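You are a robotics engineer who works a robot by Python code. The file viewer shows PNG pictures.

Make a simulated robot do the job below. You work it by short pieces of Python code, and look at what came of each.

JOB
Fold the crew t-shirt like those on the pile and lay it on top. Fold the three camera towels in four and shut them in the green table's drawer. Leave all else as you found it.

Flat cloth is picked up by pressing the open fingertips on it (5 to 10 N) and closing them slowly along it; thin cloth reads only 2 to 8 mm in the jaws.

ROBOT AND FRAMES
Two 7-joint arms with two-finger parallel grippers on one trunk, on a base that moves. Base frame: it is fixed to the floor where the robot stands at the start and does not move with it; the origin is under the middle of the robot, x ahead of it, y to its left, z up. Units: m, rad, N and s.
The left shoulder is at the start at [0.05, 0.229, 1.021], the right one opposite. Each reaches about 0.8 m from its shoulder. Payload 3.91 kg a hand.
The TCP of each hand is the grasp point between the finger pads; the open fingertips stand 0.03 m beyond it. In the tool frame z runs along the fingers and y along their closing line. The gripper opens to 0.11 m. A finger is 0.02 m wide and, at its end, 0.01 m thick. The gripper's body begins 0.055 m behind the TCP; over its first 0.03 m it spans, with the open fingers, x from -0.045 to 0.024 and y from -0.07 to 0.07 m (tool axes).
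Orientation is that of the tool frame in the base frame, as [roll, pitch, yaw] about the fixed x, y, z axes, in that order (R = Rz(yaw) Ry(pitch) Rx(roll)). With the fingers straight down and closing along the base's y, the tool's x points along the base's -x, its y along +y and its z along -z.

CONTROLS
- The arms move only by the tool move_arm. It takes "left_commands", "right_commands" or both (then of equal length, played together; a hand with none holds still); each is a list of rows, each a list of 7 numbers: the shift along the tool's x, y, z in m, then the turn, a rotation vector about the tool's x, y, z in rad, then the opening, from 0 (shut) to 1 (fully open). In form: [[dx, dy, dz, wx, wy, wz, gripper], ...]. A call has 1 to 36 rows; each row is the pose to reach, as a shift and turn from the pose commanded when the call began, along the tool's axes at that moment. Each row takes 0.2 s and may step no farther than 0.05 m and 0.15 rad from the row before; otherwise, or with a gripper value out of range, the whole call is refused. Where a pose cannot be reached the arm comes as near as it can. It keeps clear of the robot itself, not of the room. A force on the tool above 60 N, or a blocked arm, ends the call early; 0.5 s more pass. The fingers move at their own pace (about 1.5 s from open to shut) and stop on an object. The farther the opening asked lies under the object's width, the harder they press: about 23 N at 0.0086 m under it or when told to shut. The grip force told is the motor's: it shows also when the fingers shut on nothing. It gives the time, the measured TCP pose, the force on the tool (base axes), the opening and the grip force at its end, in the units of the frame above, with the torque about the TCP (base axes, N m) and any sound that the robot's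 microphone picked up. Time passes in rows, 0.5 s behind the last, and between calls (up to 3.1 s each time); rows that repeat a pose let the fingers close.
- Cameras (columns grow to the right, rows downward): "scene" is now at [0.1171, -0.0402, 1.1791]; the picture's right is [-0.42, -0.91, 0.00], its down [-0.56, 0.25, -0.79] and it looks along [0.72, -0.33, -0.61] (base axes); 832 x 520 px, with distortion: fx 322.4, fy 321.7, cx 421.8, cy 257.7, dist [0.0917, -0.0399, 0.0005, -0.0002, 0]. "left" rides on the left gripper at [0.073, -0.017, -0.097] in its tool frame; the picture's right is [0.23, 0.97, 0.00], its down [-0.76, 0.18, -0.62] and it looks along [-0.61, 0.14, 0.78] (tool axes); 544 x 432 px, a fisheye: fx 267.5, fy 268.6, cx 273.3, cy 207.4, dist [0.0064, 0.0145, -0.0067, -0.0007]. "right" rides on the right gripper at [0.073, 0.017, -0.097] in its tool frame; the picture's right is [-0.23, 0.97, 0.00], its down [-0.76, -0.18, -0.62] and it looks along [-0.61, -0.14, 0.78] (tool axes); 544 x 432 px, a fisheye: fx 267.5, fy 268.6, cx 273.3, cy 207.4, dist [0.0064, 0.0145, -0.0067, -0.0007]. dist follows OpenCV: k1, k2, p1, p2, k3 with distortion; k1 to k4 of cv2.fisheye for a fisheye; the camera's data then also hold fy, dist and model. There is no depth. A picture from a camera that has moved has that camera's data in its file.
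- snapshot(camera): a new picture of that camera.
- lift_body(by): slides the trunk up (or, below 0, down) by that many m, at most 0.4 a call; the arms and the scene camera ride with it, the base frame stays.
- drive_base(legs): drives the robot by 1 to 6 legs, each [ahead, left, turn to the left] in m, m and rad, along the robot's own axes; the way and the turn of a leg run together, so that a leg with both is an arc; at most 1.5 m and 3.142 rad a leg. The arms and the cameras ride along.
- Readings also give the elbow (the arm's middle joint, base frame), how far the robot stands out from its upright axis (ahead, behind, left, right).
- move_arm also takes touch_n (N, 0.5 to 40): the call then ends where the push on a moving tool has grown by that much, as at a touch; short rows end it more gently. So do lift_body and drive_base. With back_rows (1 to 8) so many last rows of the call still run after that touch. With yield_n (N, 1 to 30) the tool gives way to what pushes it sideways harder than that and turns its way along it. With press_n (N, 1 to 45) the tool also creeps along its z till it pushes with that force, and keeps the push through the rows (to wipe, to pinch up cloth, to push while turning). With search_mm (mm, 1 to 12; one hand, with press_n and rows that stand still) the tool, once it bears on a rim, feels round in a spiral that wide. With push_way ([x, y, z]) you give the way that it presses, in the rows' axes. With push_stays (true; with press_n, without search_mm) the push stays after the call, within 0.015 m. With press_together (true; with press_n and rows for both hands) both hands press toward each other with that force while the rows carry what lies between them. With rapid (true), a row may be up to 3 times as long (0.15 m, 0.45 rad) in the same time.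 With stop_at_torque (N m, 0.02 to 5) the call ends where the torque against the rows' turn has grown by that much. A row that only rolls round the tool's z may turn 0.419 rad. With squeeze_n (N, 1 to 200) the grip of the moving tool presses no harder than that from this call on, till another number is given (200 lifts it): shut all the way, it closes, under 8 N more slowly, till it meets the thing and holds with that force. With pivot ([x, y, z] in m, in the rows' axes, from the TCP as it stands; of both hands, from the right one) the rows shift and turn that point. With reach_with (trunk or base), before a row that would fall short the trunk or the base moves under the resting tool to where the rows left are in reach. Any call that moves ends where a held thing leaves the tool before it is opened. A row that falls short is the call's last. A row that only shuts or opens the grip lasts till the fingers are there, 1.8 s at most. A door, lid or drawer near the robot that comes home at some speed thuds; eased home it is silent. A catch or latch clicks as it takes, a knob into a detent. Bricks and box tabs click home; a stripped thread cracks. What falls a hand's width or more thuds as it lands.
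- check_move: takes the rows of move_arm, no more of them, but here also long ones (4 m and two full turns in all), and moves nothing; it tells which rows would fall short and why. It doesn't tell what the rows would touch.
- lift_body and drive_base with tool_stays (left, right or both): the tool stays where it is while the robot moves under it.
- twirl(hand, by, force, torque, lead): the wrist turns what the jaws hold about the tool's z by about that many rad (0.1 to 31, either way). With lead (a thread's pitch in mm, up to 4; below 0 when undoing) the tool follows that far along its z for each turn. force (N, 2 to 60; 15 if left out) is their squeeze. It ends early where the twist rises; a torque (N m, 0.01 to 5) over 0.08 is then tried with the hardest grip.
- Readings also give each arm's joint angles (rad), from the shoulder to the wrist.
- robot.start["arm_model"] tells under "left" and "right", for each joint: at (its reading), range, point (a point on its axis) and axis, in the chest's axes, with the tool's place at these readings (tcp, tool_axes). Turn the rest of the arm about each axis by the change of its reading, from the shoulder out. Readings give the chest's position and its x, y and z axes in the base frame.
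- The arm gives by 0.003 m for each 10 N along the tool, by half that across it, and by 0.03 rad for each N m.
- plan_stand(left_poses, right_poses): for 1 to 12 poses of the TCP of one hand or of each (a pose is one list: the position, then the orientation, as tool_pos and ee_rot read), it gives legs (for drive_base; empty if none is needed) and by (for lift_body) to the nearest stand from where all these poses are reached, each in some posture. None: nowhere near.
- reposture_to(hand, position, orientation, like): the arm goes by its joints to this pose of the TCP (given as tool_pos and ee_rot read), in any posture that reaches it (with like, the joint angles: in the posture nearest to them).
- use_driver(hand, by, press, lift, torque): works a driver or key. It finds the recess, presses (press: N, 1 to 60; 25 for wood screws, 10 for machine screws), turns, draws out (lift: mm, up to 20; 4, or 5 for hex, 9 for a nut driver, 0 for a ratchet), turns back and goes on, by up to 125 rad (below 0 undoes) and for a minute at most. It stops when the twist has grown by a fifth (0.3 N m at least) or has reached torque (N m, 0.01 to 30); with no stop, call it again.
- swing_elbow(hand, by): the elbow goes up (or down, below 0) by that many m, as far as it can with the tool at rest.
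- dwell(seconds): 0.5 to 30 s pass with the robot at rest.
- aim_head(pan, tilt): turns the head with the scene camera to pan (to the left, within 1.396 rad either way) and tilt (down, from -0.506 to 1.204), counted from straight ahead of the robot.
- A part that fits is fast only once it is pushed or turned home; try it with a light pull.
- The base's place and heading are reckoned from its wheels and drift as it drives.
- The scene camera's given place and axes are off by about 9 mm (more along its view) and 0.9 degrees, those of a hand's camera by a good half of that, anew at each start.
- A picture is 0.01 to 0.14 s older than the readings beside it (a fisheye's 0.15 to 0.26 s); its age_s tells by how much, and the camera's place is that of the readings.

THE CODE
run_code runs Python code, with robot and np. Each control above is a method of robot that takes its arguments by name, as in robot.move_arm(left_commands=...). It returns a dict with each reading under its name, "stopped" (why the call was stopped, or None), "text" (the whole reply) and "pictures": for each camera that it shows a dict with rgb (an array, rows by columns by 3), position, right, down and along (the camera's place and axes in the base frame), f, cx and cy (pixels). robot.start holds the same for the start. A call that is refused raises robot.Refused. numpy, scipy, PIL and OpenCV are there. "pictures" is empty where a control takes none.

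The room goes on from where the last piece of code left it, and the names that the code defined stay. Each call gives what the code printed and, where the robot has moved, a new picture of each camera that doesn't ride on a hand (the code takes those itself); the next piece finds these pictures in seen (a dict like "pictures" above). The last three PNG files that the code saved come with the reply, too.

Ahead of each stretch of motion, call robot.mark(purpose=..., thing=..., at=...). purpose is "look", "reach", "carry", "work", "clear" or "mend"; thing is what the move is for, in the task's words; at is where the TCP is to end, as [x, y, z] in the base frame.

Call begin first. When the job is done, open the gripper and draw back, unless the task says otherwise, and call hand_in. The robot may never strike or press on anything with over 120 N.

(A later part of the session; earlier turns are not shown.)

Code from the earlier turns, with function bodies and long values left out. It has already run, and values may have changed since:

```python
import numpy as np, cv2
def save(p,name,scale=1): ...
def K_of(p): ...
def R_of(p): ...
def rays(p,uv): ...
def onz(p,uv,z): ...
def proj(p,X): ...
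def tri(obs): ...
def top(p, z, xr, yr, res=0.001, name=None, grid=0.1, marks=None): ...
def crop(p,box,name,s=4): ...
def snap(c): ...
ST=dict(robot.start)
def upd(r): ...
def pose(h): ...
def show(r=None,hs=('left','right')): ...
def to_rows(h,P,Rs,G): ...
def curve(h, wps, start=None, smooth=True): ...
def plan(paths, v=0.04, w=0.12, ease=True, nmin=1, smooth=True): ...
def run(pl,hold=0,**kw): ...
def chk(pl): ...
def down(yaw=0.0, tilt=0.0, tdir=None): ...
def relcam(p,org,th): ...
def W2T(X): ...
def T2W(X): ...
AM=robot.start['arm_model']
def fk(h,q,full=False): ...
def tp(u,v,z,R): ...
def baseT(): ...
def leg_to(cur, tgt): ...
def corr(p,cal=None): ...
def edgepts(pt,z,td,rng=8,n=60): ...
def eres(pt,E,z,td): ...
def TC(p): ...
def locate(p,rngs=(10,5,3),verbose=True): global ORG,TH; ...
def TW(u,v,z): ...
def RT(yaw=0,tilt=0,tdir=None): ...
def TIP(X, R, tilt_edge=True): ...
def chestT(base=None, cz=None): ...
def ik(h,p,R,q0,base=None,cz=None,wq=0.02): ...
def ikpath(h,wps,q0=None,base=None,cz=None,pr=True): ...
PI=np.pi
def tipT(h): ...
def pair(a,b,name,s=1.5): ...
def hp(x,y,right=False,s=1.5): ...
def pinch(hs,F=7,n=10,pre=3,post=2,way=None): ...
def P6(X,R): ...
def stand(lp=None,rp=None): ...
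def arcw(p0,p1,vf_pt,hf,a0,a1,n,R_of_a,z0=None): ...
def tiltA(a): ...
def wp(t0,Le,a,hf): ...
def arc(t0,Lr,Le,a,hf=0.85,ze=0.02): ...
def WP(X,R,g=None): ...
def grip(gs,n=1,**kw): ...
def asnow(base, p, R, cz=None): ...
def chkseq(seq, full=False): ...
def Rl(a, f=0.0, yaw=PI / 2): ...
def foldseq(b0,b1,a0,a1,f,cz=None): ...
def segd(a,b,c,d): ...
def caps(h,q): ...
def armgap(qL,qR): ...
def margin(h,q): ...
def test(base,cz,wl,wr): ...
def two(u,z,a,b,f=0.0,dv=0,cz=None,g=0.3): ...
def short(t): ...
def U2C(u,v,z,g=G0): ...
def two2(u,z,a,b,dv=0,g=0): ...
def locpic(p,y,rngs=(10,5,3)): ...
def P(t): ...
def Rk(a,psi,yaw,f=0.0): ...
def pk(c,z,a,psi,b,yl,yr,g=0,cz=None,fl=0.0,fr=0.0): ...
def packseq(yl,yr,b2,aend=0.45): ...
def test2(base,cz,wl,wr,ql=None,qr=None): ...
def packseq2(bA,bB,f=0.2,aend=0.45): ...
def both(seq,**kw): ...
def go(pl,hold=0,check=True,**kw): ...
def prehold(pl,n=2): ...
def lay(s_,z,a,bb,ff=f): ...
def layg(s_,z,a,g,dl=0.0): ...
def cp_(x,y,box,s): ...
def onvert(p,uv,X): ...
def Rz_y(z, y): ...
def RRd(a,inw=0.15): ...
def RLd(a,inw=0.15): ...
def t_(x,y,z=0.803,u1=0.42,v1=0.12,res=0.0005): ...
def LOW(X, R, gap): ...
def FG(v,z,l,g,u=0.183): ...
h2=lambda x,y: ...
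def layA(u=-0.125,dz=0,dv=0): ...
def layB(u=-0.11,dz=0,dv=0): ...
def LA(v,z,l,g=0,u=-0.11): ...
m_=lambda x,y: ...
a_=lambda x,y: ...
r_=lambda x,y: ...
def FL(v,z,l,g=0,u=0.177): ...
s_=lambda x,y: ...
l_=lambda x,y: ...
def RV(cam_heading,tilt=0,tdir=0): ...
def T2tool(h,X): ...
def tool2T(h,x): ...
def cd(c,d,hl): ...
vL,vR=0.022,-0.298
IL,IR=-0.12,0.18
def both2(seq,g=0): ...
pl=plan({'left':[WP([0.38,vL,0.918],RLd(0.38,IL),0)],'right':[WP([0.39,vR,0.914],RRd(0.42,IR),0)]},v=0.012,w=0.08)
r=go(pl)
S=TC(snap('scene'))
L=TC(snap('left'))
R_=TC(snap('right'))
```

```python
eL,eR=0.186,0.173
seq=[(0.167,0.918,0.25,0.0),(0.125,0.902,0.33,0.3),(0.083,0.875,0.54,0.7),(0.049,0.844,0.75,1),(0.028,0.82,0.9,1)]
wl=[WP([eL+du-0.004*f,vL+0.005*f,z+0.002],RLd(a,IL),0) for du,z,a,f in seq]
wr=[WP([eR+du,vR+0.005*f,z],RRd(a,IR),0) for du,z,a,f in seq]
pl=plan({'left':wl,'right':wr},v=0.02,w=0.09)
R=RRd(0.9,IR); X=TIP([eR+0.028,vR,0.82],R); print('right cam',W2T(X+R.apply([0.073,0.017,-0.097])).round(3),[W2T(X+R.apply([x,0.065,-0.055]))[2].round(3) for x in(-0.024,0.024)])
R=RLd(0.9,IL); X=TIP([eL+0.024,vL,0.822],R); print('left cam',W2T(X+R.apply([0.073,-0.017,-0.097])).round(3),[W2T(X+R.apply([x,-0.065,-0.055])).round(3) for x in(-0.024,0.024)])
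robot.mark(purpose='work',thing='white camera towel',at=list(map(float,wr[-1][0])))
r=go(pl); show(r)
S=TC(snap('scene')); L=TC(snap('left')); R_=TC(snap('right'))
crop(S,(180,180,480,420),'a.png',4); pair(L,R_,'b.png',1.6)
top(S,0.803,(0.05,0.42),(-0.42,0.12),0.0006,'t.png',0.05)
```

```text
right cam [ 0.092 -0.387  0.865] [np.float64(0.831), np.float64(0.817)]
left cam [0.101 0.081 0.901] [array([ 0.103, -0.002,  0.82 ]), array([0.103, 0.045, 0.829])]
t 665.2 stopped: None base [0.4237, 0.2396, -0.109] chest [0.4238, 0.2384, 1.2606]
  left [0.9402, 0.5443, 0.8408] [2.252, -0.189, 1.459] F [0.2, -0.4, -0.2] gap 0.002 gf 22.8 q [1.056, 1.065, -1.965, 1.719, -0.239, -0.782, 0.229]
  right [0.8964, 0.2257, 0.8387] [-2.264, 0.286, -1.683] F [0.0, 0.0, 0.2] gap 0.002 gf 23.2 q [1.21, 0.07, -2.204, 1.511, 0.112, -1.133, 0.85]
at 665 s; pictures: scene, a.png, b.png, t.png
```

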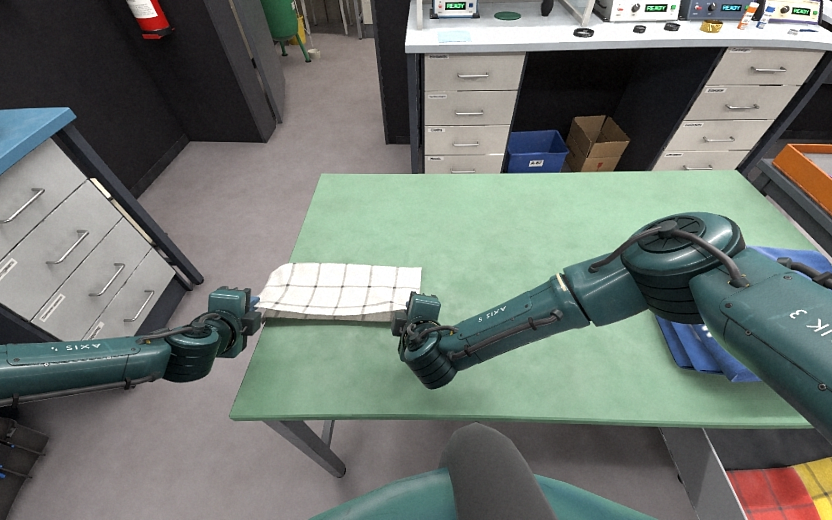

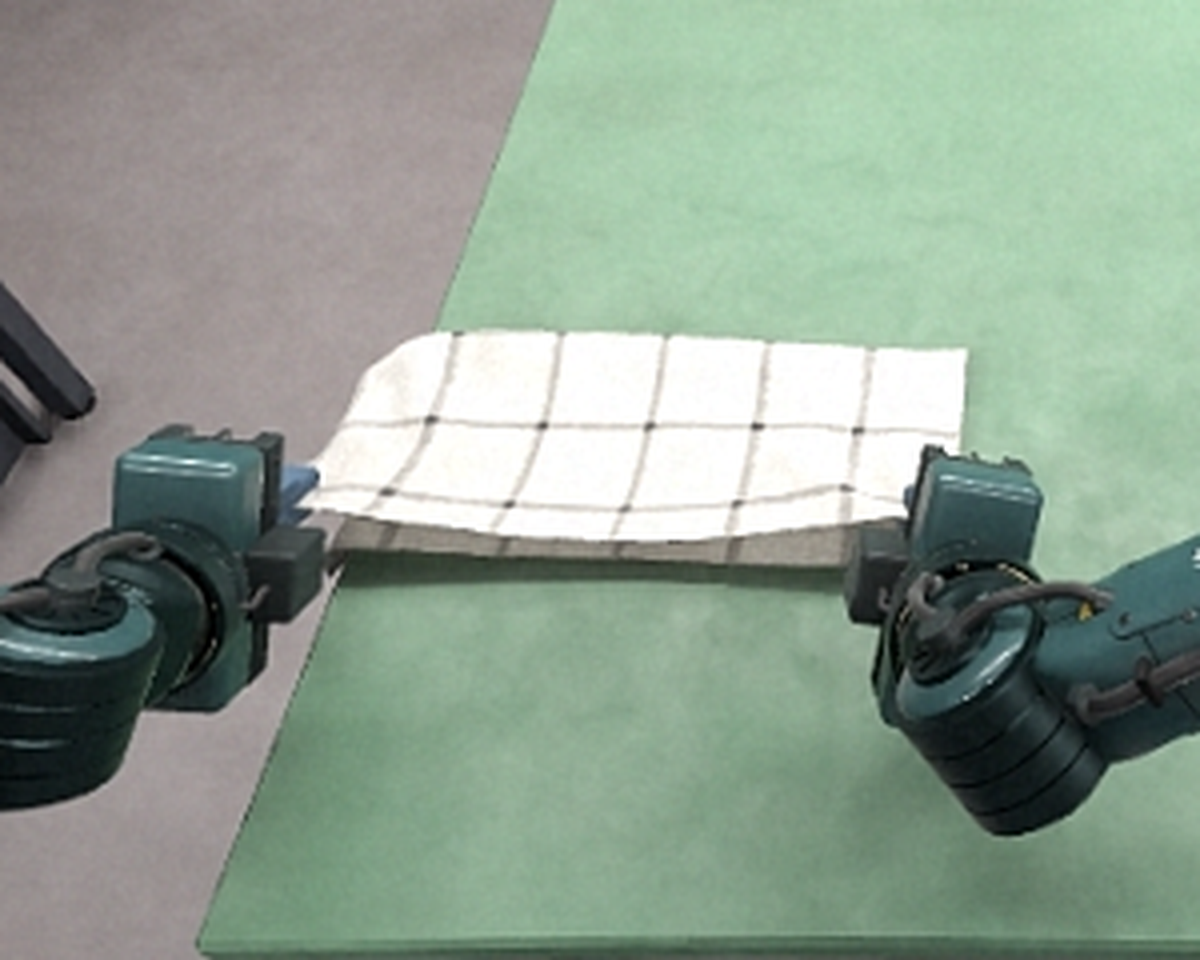

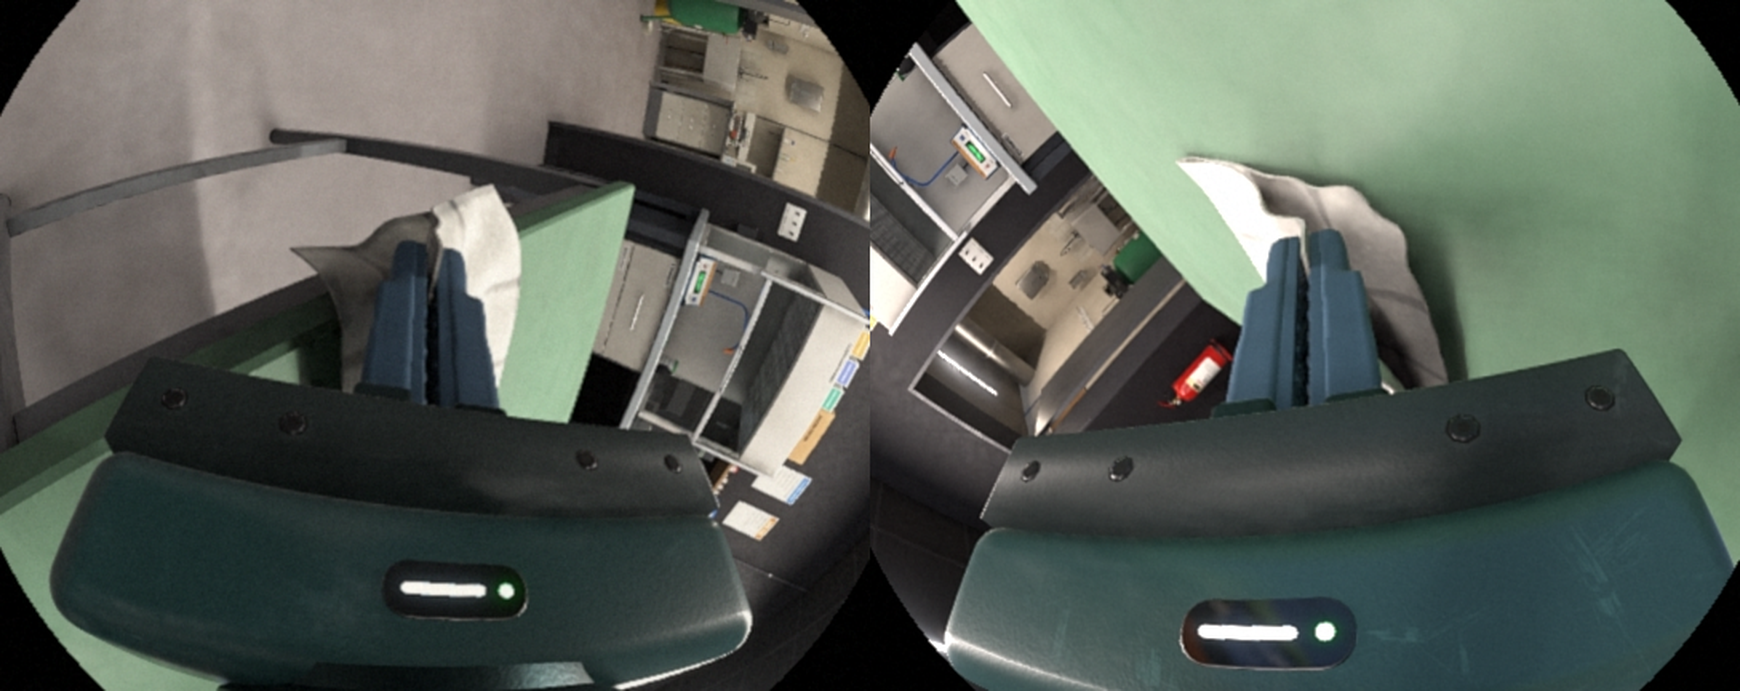

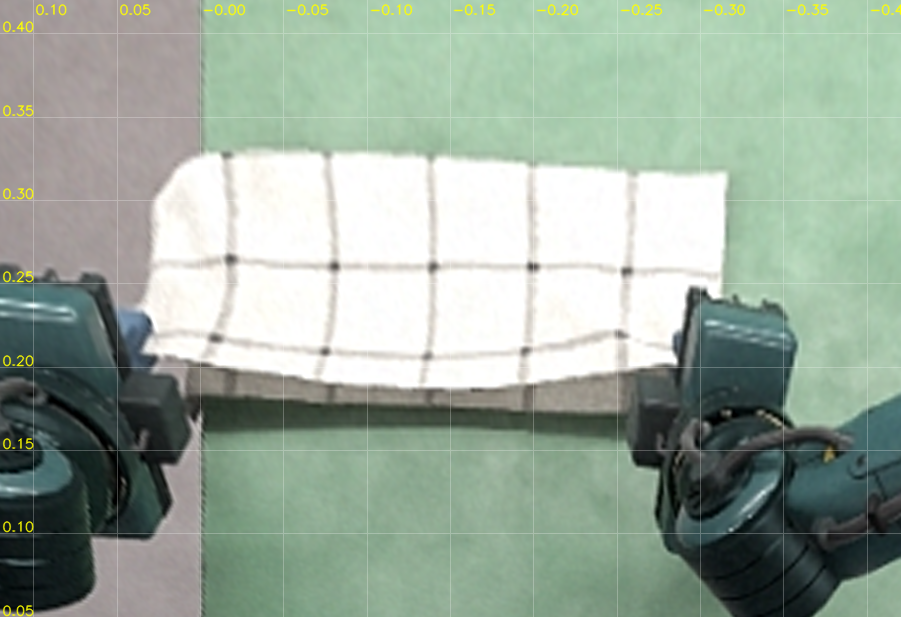

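```python
robot.mark(purpose='clear',thing='white camera towel',at=list(map(float,TIP([0.14,vR-0.03,0.88],RRd(0.8,IR)))))
grip({'left':0.14,'right':0.14})
wl=[WP([eL-0.005,vL+0.012,0.836],RLd(0.9,IL),0.14),WP([eL-0.03,vL+0.05,0.875],RLd(0.8,0.1),0.2)]
wr=[WP([eR-0.002,vR-0.003,0.836],RRd(0.9,IR),0.14),WP([eR-0.025,vR-0.04,0.88],RRd(0.8,IR),0.2)]
r=go(plan({'left':wl,'right':wr},v=0.02,w=0.1)); show(r)
S=TC(snap('scene'))
crop(S,(180,180,480,420),'a.png',4)
top(S,0.803,(0.05,0.42),(-0.42,0.12),0.0006,'t.png',0.05)
print('cabinet feet',onz(S,[(133,387),(203,283)],0).round(2),'top',onz(S,[(70,108),(76,118)],0.9).round(2))
Rg=RT(0,1.3,-PI/2); UF=0.257
for b in [(-0.29,-0.28,-0.4),(-0.28,-0.28,-0.35),(-0.29,-0.25,-0.5),(-0.28,-0.26,-0.4)]:
  for cz in (1.08,):
    q=np.array(ST['left_joint angles']); out=[]
    for w in [WP([UF,0.07,0.86],Rg),LOW([UF,0.04,0.753],Rg,0.06),LOW([UF,0.014,0.799],Rg,0.005)]+[FL(v,z,l,0,UF) for v,z,l in [(-0.008,0.86,.95),(-0.068,0.915,.45),(-0.15,0.928,-.1),(-0.21,0.90,-.5),(-0.252,0.858,-.8),(-0.279,0.82,-.85),(-0.31,0.84,-.85)]]:
        q,e,pts=ik('left',w[0],w[1],q,b,cz); out.append((round(e,3),q[1].round(2),q[3].round(2),q[5].round(2)))
    print(b,cz,[tuple(map(float,o)) for o in out])
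```

```text
t 667.8 stopped: None base [0.4237, 0.2396, -0.109] chest [0.4239, 0.2385, 1.2594]
  left [0.8934, 0.6014, 0.8963] [2.348, 0.136, 1.468] F [0.4, -0.3, -0.4] gap 0.0222 gf 0.0 q [1.157, 1.447, -1.944, 1.887, -0.052, -0.337, 0.19]
  right [0.8407, 0.1866, 0.901] [-2.361, 0.253, -1.679] F [0.2, -0.4, -0.4] gap 0.0222 gf 0.1 q [1.372, 0.257, -2.183, 1.941, 0.234, -1.264, 0.78]
cabinet feet [[0.33 0.88 0.  ]
 [0.86 0.84 0.  ]] top [[0.88 0.8  0.9 ]
 [0.82 0.73 0.9 ]]
(-0.29, -0.28, -0.4) 1.08 [(0.035, 1.75, 1.13, -1.53), (0.065, 1.75, 1.32, -1.25), (0.055, 1.75, 1.36, -1.25), (0.0, 1.64, 1.38, -1.3), (0.0, 1.5, 1.72, -1.38), (0.0, 0.98, 1.73, -1.54), (0.0, 0.52, 1.52, -1.69), (0.0, 0.19, 1.2, -1.83), (0.0, 0.05, 0.99, -1.85), (0.0, -0.04, 0.85, -1.91)]
(-0.28, -0.28, -0.35) 1.08 [(0.042, 1.68, 1.2, -1.47), (0.071, 1.64, 1.35, -1.21), (0.061, 1.64, 1.39, -1.21), (0.0, 1.57, 1.4, -1.26), (0.0, 1.44, 1.73, -1.34), (0.0, 0.9, 1.73, -1.5), (0.0, 0.44, 1.5, -1.66), (0.0, 0.11, 1.17, -1.82), (0.0, -0.03, 0.96, -1.84), (0.0, -0.12, 0.8, -1.91)]
(-0.29, -0.25, -0.5) 1.08 [(0.015, 1.86, 1.13, -1.58), (0.052, 1.87, 1.35, -1.27), (0.041, 1.87, 1.38, -1.27), (0.0, 1.81, 1.51, -1.26), (0.0, 1.64, 1.81, -1.41), (0.0, 1.12, 1.8, -1.72), (0.0, 0.68, 1.56, -1.9), (0.0, 0.32, 1.22, -1.97), (0.0, 0.18, 1.01, -1.96), (0.0, 0.05, 0.87, -1.97)]
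(-0.28, -0.26, -0.4) 1.08 [(0.031, 1.76, 1.22, -1.48), (0.063, 1.73, 1.39, -1.2), (0.054, 1.73, 1.43, -1.2), (0.0, 1.66, 1.48, -1.23), (0.0, 1.5, 1.78, -1.36), (0.0, 0.96, 1.76, -1.58), (0.0, 0.5, 1.51, -1.74), (0.0, 0.16, 1.16, -1.89), (0.0, 0.02, 0.94, -1.9), (0.0, -0.09, 0.78, -1.96)]
at 668 s; pictures: scene, a.png, t.png
```

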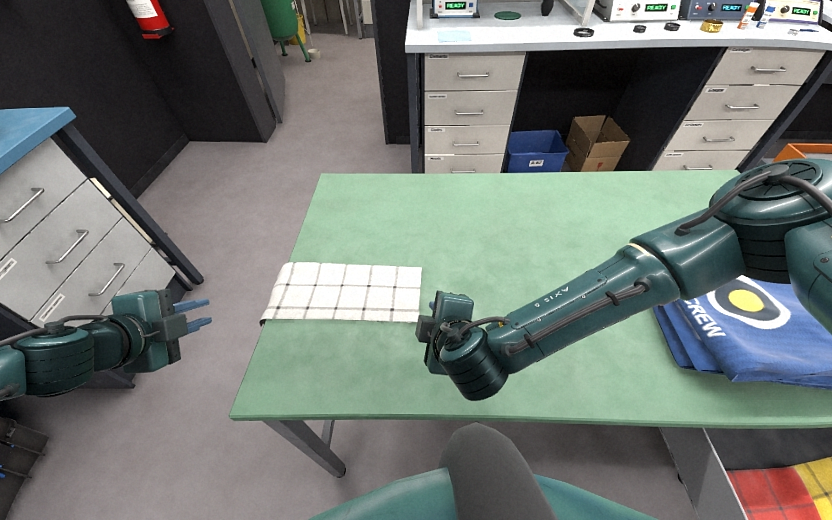

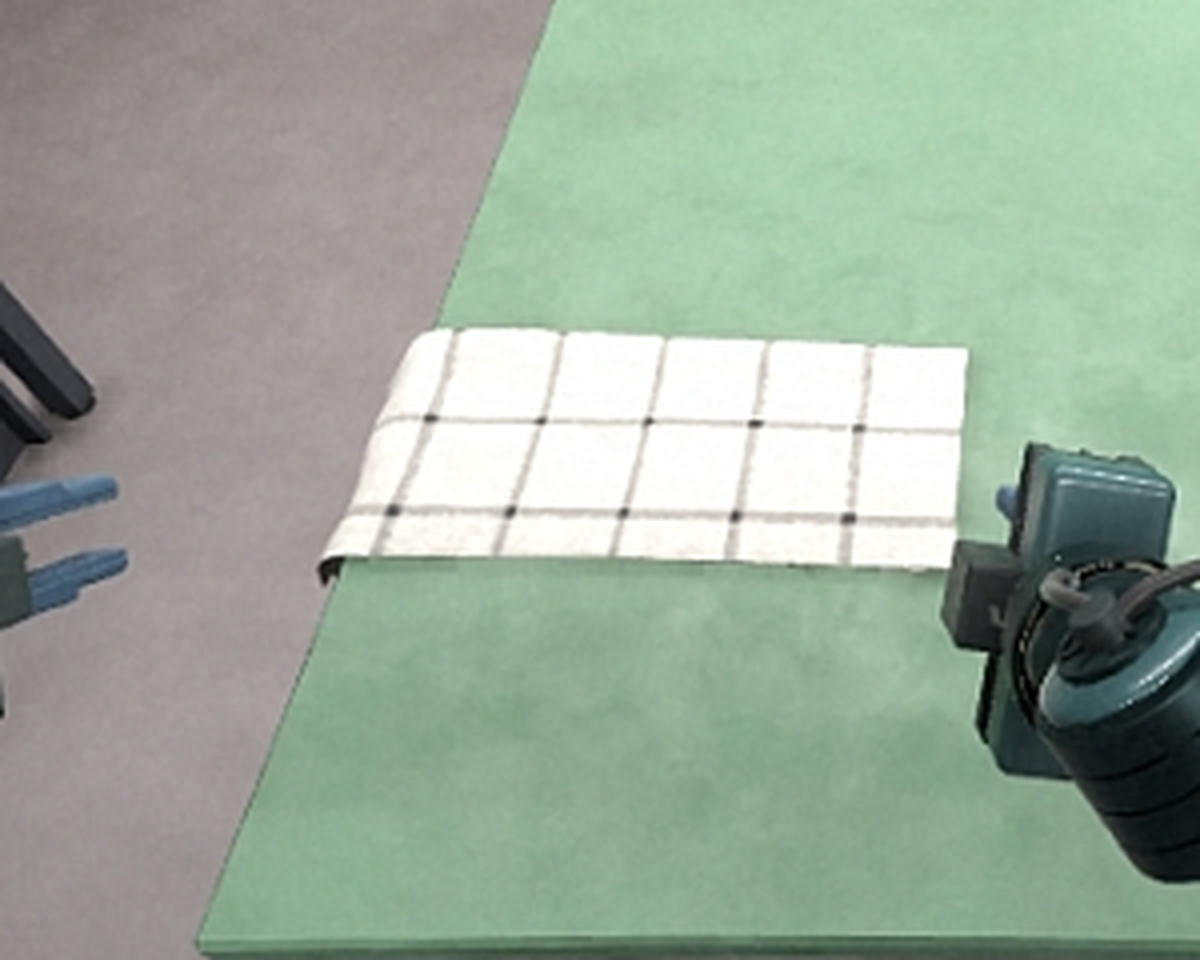

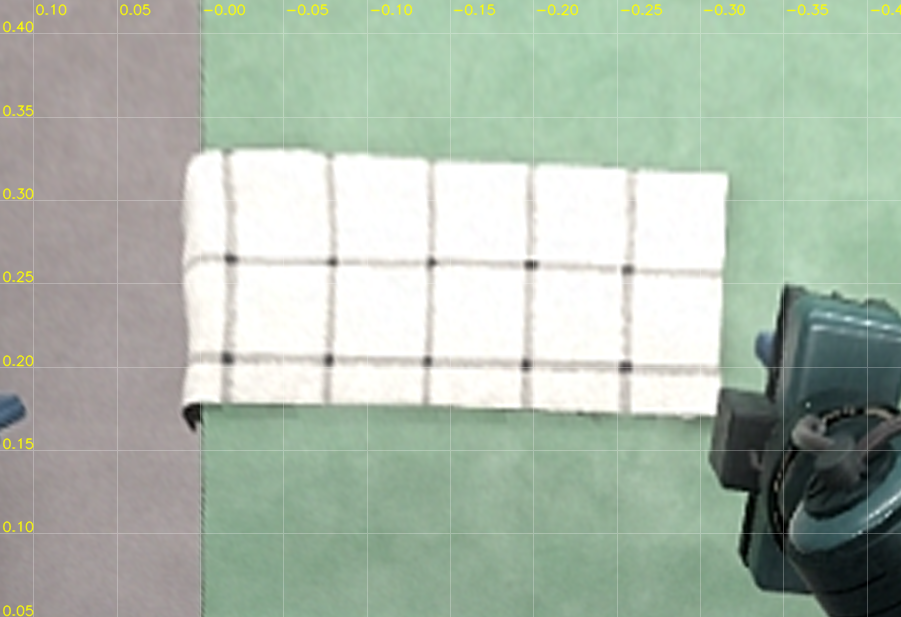

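```python
UF=0.254
def seqL(UF): return [WP([UF,0.07,0.86],Rg,0.5),LOW([UF,0.04,0.753],Rg,0.06),LOW([UF,0.006,0.753],Rg,0.06),LOW([UF,0.014,0.799],Rg,0.005)]+[FL(v,z,l,0,UF) for v,z,l in [(-0.008,0.86,.95),(-0.068,0.915,.45),(-0.15,0.928,-.1),(-0.21,0.90,-.5),(-0.252,0.858,-.8),(-0.279,0.82,-.85),(-0.31,0.84,-.85)]]
print(np.array(AM['left']['range']).round(2).tolist())
for b in [(-0.294,-0.335,0),(-0.29,-0.28,-0.4),(-0.27,-0.28,-0.2),(-0.26,-0.29,0),(-0.28,-0.25,-0.3)]:
  for cz in (1.08,1.0):
    for seed in ([1.5,1.3,-1.9,1.2,0.5,-1.2,-0.5],[1.2,1.3,-1.6,1.0,0.0,-1.5,0.5],[0.8,1.0,-1.0,1.0,-0.5,-1.5,1.5]):
        q=np.array(seed); out=[]; qs=[]
        for w in seqL(UF):
            q,e,pts=ik('left',w[0],w[1],q,b,cz); out.append(round(e,3)); qs.append(q)
        print(b,cz,out,qs[2].round(2),qs[-2].round(2))
        if max(out)<0.002: break
```

```text
[[-1.15, 2.97], [-0.4, 2.57], [-2.57, 2.57], [0.03, 2.51], [-2.86, 2.86], [-2.01, 2.01], [-3.0, 3.0]]
(-0.294, -0.335, 0) 1.08 [0.031, 0.033, 0.019, 0.02, 0.0, 0.0, 0.0, 0.0, 0.0, 0.011, 0.028] [ 1.01  0.59 -0.54  0.24  1.95 -1.86 -0.45] [ 1.35 -0.36 -1.59  0.46  0.82 -1.98  0.73]
(-0.294, -0.335, 0) 1.08 [0.031, 0.033, 0.019, 0.02, 0.0, 0.0, 0.0, 0.0, 0.0, 0.011, 0.028] [ 1.04  0.61 -0.86  0.23  2.24 -1.83 -0.47] [ 1.35 -0.36 -1.59  0.46  0.82 -1.98  0.73]
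(-0.294, -0.335, 0) 1.08 [0.032, 0.033, 0.02, 0.021, 0.0, 0.0, 0.0, 0.0, 0.0, 0.011, 0.028] [ 0.98  0.57 -0.32  0.28  1.75 -1.88 -0.42] [ 1.35 -0.36 -1.59  0.46  0.82 -1.98  0.73]
(-0.294, -0.335, 0) 1.0 [0.022, 0.014, 0.0, 0.002, 0.0, 0.0, 0.0, 0.0, 0.0, 0.005, 0.022] [ 1.16  0.62 -0.73  0.23  2.11 -1.96 -0.34] [ 1.67 -0.36 -2.1   0.57  1.53 -1.98  0.78]
(-0.294, -0.335, 0) 1.0 [0.021, 0.014, 0.0, 0.002, 0.0, 0.0, 0.0, 0.0, 0.0, 0.005, 0.022] [ 1.24  0.64 -1.4   0.2   2.71 -1.92 -0.4 ] [ 1.67 -0.36 -2.1   0.56  1.53 -1.98  0.77]
(-0.294, -0.335, 0) 1.0 [0.041, 0.015, 0.0, 0.002, 0.0, 0.0, 0.0, 0.0, 0.0, 0.004, 0.021] [ 1.25  0.66 -1.47  0.23  2.78 -1.9  -0.4 ] [ 1.67 -0.37 -2.11  0.55  1.53 -1.98  0.76]
(-0.29, -0.28, -0.4) 1.08 [0.0, 0.0, 0.0, 0.0, 0.0, 0.0, 0.0, 0.016, 0.098, 0.133, 0.148] [ 0.13  1.24 -0.47  0.96  2.76 -1.53 -0.46] [-1.12  2.53  0.88  1.78  1.68 -1.49  1.37]
(-0.29, -0.28, -0.4) 1.08 [0.0, 0.0, 0.0, 0.0, 0.0, 0.0, 0.0, 0.017, 0.099, 0.134, 0.149] [ 0.13  1.24 -0.46  0.96  2.76 -1.53 -0.46] [-1.12  2.52  0.88  1.78  1.68 -1.49  1.37]
(-0.29, -0.28, -0.4) 1.08 [0.032, 0.061, 0.06, 0.051, 0.0, 0.0, 0.0, 0.0, 0.0, 0.0, 0.0] [ 2.03  1.7  -2.54  1.4   2.83 -1.17 -0.43] [ 1.68  0.06 -2.28  1.01  1.78 -1.86  1.2 ]
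(-0.29, -0.28, -0.4) 1.0 [0.0, 0.0, 0.0, 0.0, 0.0, 0.0, 0.0, 0.008, 0.085, 0.115, 0.133] [-0.21  1.3   0.06  1.17  2.69 -1.52 -0.24] [-1.12  2.52  1.06  1.72  1.69 -1.73  1.33]
(-0.29, -0.28, -0.4) 1.0 [0.006, 0.026, 0.025, 0.018, 0.0, 0.0, 0.0, 0.0, 0.0, 0.0, 0.0] [ 2.21  1.72 -2.54  1.34  2.83 -1.35 -0.31] [ 1.85  0.1  -2.25  1.09  1.84 -1.96  1.17]
(-0.29, -0.28, -0.4) 1.0 [0.008, 0.029, 0.028, 0.021, 0.0, 0.0, 0.0, 0.0, 0.0, 0.0, 0.0] [ 2.26  1.76 -2.53  1.36  2.77 -1.35 -0.26] [ 1.85  0.09 -2.26  1.09  1.85 -1.95  1.17]
(-0.27, -0.28, -0.2) 1.08 [0.0, 0.0, 0.0, 0.0, 0.0, 0.0, 0.0, 0.0, 0.0, 0.0, 0.0] [ 0.7   1.1  -1.04  0.93  2.74 -1.5  -0.43] [ 1.55 -0.21 -2.1   0.73  1.56 -1.97  1.06]
(-0.27, -0.28, -0.2) 1.0 [0.0, 0.0, 0.0, 0.0, 0.0, 0.0, 0.0, 0.0, 0.0, 0.0, 0.002] [ 0.75  1.25 -0.97  1.15  2.76 -1.46 -0.26] [ 1.79 -0.21 -2.24  0.84  1.83 -1.98  1.04]
(-0.27, -0.28, -0.2) 1.0 [0.0, 0.0, 0.0, 0.0, 0.0, 0.0, 0.0, 0.0, 0.0, 0.0, 0.002] [ 0.88  1.27 -1.17  1.15  2.83 -1.45 -0.3 ] [ 1.8  -0.22 -2.26  0.84  1.84 -1.97  1.03]
(-0.27, -0.28, -0.2) 1.0 [0.0, 0.0, 0.0, 0.0, 0.0, 0.0, 0.0, 0.0, 0.0, 0.0, 0.002] [ 0.73  1.25 -0.95  1.15  2.75 -1.47 -0.25] [ 1.79 -0.21 -2.24  0.84  1.83 -1.98  1.04]
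(-0.26, -0.29, 0) 1.08 [0.0, 0.0, 0.0, 0.0, 0.0, 0.0, 0.0, 0.0, 0.0, 0.023, 0.041] [ 0.94  0.79 -1.13  0.68  2.58 -1.62 -0.39] [ 1.47 -0.33 -1.87  0.73  1.27 -1.98  0.99]
(-0.26, -0.29, 0) 1.08 [0.0, 0.0, 0.0, 0.0, 0.0, 0.0, 0.0, 0.0, 0.0, 0.023, 0.041] [ 0.88  0.77 -0.96  0.68  2.45 -1.65 -0.35] [ 1.47 -0.32 -1.87  0.73  1.27 -1.98  0.99]
(-0.26, -0.29, 0) 1.08 [0.0, 0.0, 0.0, 0.0, 0.0, 0.0, 0.0, 0.0, 0.0, 0.023, 0.041] [ 0.82  0.73 -0.74  0.68  2.28 -1.7  -0.3 ] [ 1.47 -0.32 -1.87  0.74  1.27 -1.98  1.  ]
(-0.26, -0.29, 0) 1.0 [0.0, 0.0, 0.0, 0.0, 0.0, 0.0, 0.0, 0.0, 0.0, 0.02, 0.039] [ 1.18  0.97 -1.45  0.95  2.81 -1.51 -0.29] [ 1.73 -0.34 -2.04  0.79  1.61 -1.98  0.97]
(-0.26, -0.29, 0) 1.0 [0.0, 0.0, 0.0, 0.0, 0.0, 0.0, 0.0, 0.0, 0.0, 0.02, 0.039] [ 0.91  0.9  -0.88  0.95  2.47 -1.6  -0.13] [ 1.73 -0.35 -2.05  0.78  1.61 -1.98  0.97]
(-0.26, -0.29, 0) 1.0 [0.0, 0.0, 0.0, 0.0, 0.0, 0.0, 0.0, 0.0, 0.0, 0.02, 0.039] [ 0.82  0.84 -0.65  0.95  2.31 -1.66 -0.07] [ 1.73 -0.35 -2.05  0.78  1.61 -1.97  0.97]
(-0.28, -0.25, -0.3) 1.08 [0.0, 0.0, 0.0, 0.0, 0.0, 0.0, 0.0, 0.0, 0.0, 0.0, 0.0] [ 0.31  1.13 -0.54  1.07  2.61 -1.45 -0.34] [ 1.55 -0.17 -2.13  0.67  1.61 -1.97  1.07]
(-0.28, -0.25, -0.3) 1.0 [0.0, 0.0, 0.0, 0.0, 0.0, 0.0, 0.0, 0.0, 0.0, 0.0, 0.003] [ 0.42  1.35 -0.69  1.27  2.8  -1.37 -0.27] [ 1.79 -0.18 -2.31  0.79  1.89 -1.98  1.04]
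(-0.28, -0.25, -0.3) 1.0 [0.0, 0.0, 0.0, 0.0, 0.0, 0.0, 0.0, 0.0, 0.0, 0.0, 0.003] [ 0.38  1.34 -0.63  1.27  2.78 -1.38 -0.25] [ 1.79 -0.18 -2.31  0.79  1.9  -1.97  1.04]
(-0.28, -0.25, -0.3) 1.0 [0.0, 0.0, 0.0, 0.0, 0.0, 0.0, 0.0, 0.0, 0.0, 0.0, 0.003] [ 0.4   1.35 -0.66  1.27  2.79 -1.37 -0.26] [ 1.79 -0.19 -2.32  0.79  1.91 -1.97  1.04]
at 668 s; pictures: none, as the robot has not moved
```

```python
bF=(-0.278,-0.27,-0.25)
pL,RL_=asnow(bF,TIP([UF,0.08,0.87],RT(0,1.2,-PI/2)),RT(0,1.2,-PI/2),1.08)
pR,RR_=asnow(bF,TIP([0.10,-0.60,0.99],RRd(0.1,0.35)),RRd(0.1,0.35),1.08)
print(W2T(pL).round(3),W2T(pR).round(3))
wl=[WP([0.15,0.11,0.97],RT(-0.75,0.55,-0.75),0.4),(pL,RL_,0.55)]
wr=[WP([0.15,-0.43,1.02],RRd(0.45,0.28),0.3),(pR,RR_,0.3)]
pl=plan({'left':wl,'right':wr},v=0.045,w=0.13)
q=np.array(ST['left_joint angles'])
for i,(p,R) in enumerate(zip(*pl['left'][:2])):
    q,e,pts=ik('left',p,R,q)
    if i%3==0 or i==len(pl['left'][0])-1: print(i,q.round(2),round(e,4))
print(short(chk(pl)))
```

```text
[0.129 0.161 1.06 ] [ 0.154 -0.573  1.198]
0 [ 1.23  1.48 -1.98  1.9   0.16 -0.31  0.05] 0.0001
3 [ 1.49  1.56 -2.02  1.86  1.33 -0.44 -0.76] 0.0001
6 [ 1.57  1.57 -1.94  1.74  1.82 -0.72 -0.88] 0.0
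9 [ 1.61  1.53 -1.9   1.55  2.15 -0.98 -0.85] 0.0
12 [ 1.6   1.46 -1.9   1.33  2.43 -1.22 -0.77] 0.0
15 [ 1.55  1.4  -1.91  1.11  2.69 -1.43 -0.65] 0.0
18 [ 1.14  1.35 -1.48  0.94  2.82 -1.61 -0.41] 0.0001
19 [ 1.06  1.34 -1.38  0.92  2.83 -1.64 -0.36] 0.0
every row is in reach
at 668 s; pictures: scene
```

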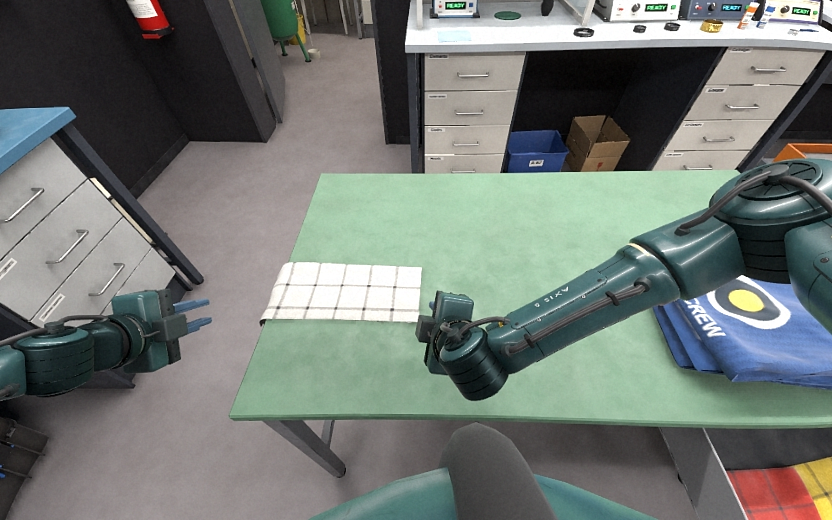

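```python
robot.mark(purpose='reach',thing='white camera towel',at=list(map(float,LOW([UF,0.014,0.799],Rg,0.005)[0])))
r=go(pl); show(r)
r=upd(robot.drive_base(legs=[leg_to(baseT(),bF)]))
r=upd(robot.lift_body(by=1.08-ST['chest position'][2])); show(r)
r=upd(robot.aim_head(pan=0.35,tilt=0.7))
S=snap('scene'); locate(S,(16,8,4,3)); S=TC(S); save(S,'s.png',2)
L=TC(snap('left')); save(L,'b.png',2)
top(S,0.802,(0.05,0.42),(-0.42,0.12),0.0006,'t.png',0.05)
print(tipT('left'),tipT('right'))
```

```text
t 672.3 stopped: None base [0.4237, 0.2396, -0.109] chest [0.4238, 0.2384, 1.26]
  left [0.8975, 0.6873, 1.0598] [-1.939, 0.004, -3.005] F [0.3, -0.5, -0.4] gap 0.0595 gf 0.0 q [1.161, 1.33, -1.522, 0.904, 2.869, -1.639, -0.391]
  right [0.8428, -0.0444, 1.199] [-3.049, 0.337, -1.428] F [0.4, -0.1, -0.1] gap 0.0312 gf 0.0 q [2.21, 1.002, -2.03, 1.768, 2.176, -1.372, -1.129]
t 676.8 stopped: None base [0.4488, 0.3017, -0.349] chest [0.446, 0.3011, 1.0799]
  left [1.0163, 0.6189, 0.8804] [-1.938, 0.003, 3.028] F [0.4, -0.2, -0.4] gap 0.0595 gf 0.0 q [1.166, 1.33, -1.529, 0.904, 2.873, -1.639, -0.391]
  right [0.7818, -0.0765, 1.0193] [-3.049, 0.337, -1.677] F [0.1, -0.1, -0.2] gap 0.0312 gf 0.1 q [2.215, 1.0, -2.033, 1.77, 2.178, -1.372, -1.129]
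edges [46, 47, 0, 32] res 0.24 baseT [-0.276 -0.27  -0.241] -> [-0.277 -0.269 -0.235]
[0.25141593 0.08265059 0.86902984] [ 0.09975934 -0.59688522  0.99040875]
at 678 s; pictures: scene, s.png, b.png, t.png
```

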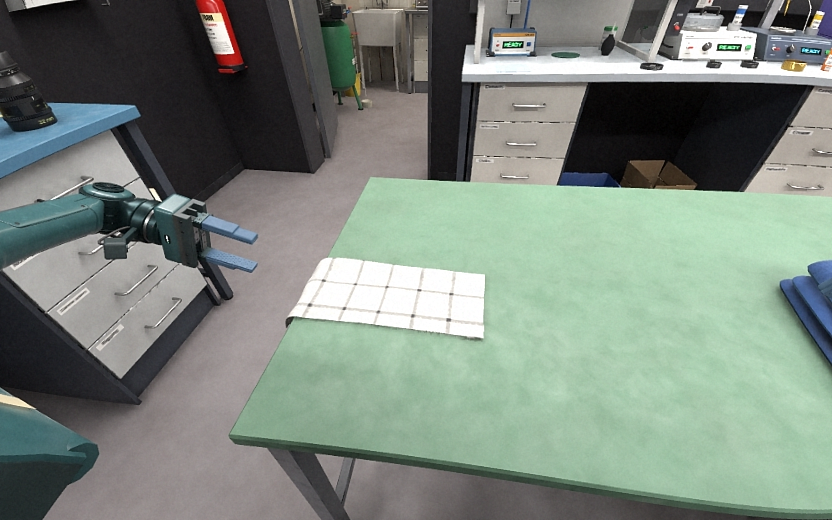

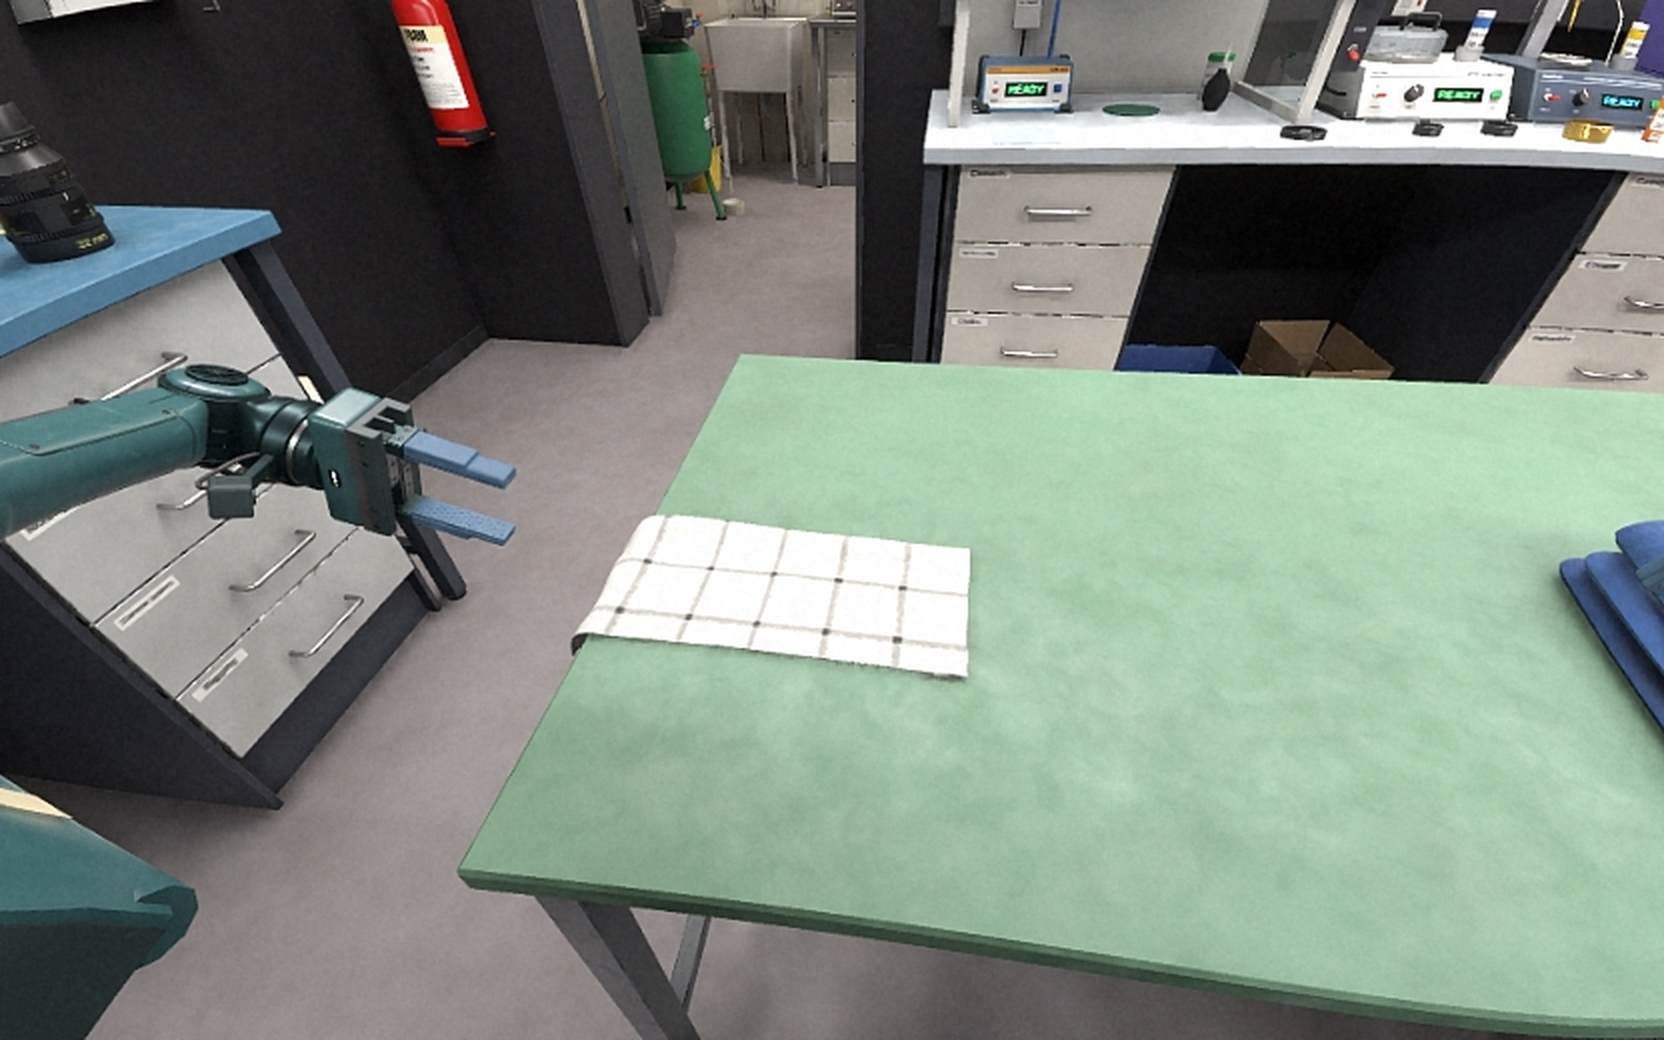

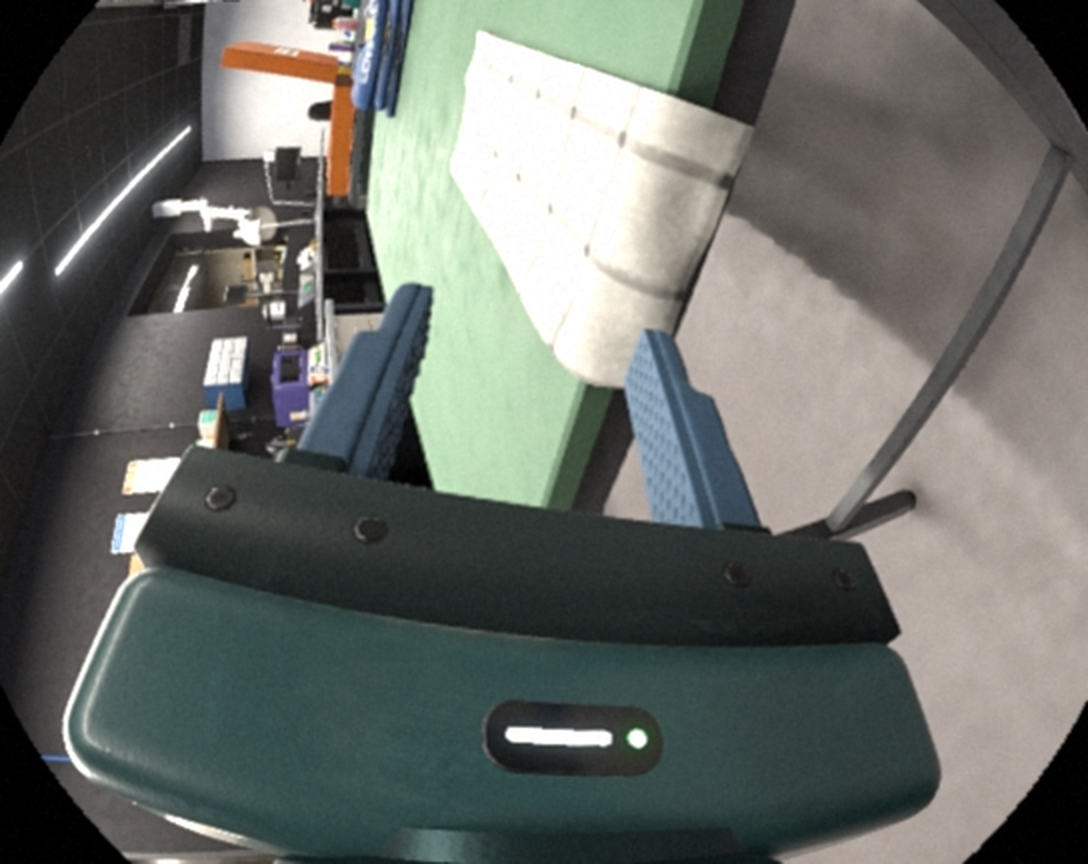

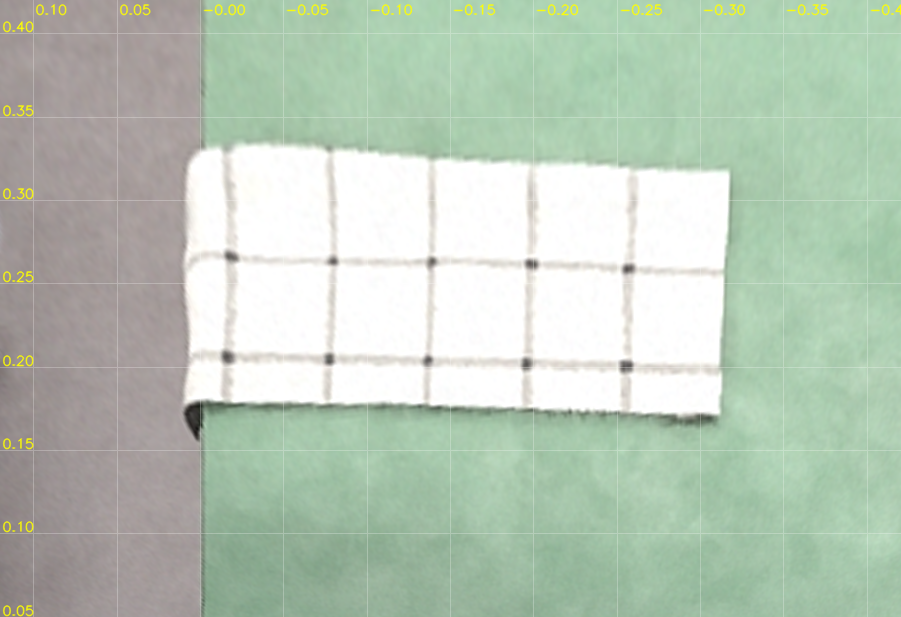

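```python
print('corner',tri([(S,h2(577,654)),(L,h2(752,127))]))
print('grid',tri([(S,h2(620,610)),(L,h2(622,138))]),tri([(S,h2(647,561)),(L,h2(587,250))]))
print('table edge on top plane',onz(L,[h2(700,5),h2(678,92),h2(580,395),h2(545,503)],0.798).round(3))
def onv(p,uv,v):
    d=rays(p,uv); o=np.array(p['position']); t=(v-o[1])/d[:,1]; return o+d*t[:,None]
print('hanging edge at v=.01',onv(L,[h2(752,127),h2(730,185),h2(705,250),h2(683,297)],0.011).round(3))
print('table lower edge at v=0',onv(L,[h2(742,5),h2(714,108),h2(607,400),h2(573,505)],0.0).round(3))
```

```text
corner (array([0.18272235, 0.0190749 , 0.76799451]), [0.0010841331331225526, 0.0010841331331225925])
grid (array([ 0.20629752, -0.01812215,  0.80416673]), [0.00190444275704426, 0.0019044427570442885]) (array([ 0.26454391, -0.0199591 ,  0.80509238]), [0.0010165835094568638, 0.001016583509456902])
table edge on top plane [[ 0.141 -0.001  0.798]
 [ 0.18   0.002  0.798]
 [ 0.338  0.001  0.798]
 [ 0.424  0.002  0.798]]
hanging edge at v=.01 [[0.184 0.011 0.761]
 [0.213 0.011 0.762]
 [0.246 0.011 0.762]
 [0.272 0.011 0.765]]
table lower edge at v=0 [[ 0.133 -0.     0.779]
 [ 0.182  0.     0.776]
 [ 0.344 -0.     0.779]
 [ 0.434  0.     0.774]]
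at 678 s; pictures: none, as the robot has not moved
```

```python
UF=0.256; gp=0.064
pl=plan({'left':[LOW([UF,0.062,0.79],Rg,gp),LOW([UF,0.04,0.753],Rg,gp),LOW([UF,0.018,0.751],Rg,gp),LOW([UF,0.0065,0.752],Rg,gp)]},v=0.018,w=0.08)
r=go(pl)
pl=plan({'left':[LOW([UF,0.0075,0.763],Rg,gp),LOW([UF,0.0145,0.775],Rg,0.055),LOW([UF,0.016,0.794],Rg,0.035)]},v=0.007,ease=False)
r=go(pl); show(r,('left',))
S=TC(snap('scene')); L=TC(snap('left')); crop(S,(200,220,380,360),'a.png',6); save(L,'b.png',2)
```

```text
t 681.7 stopped: None base [0.4488, 0.3017, -0.349] chest [0.4464, 0.301, 1.0788]
  left [1.0124, 0.5484, 0.8194] [-1.843, -0.004, 3.033] F [0.0, -0.6, 0.0] gap 0.035 gf 0.0 q [0.511, 1.129, -0.66, 0.99, 2.594, -1.541, -0.29]
at 682 s; pictures: scene, a.png, b.png
```

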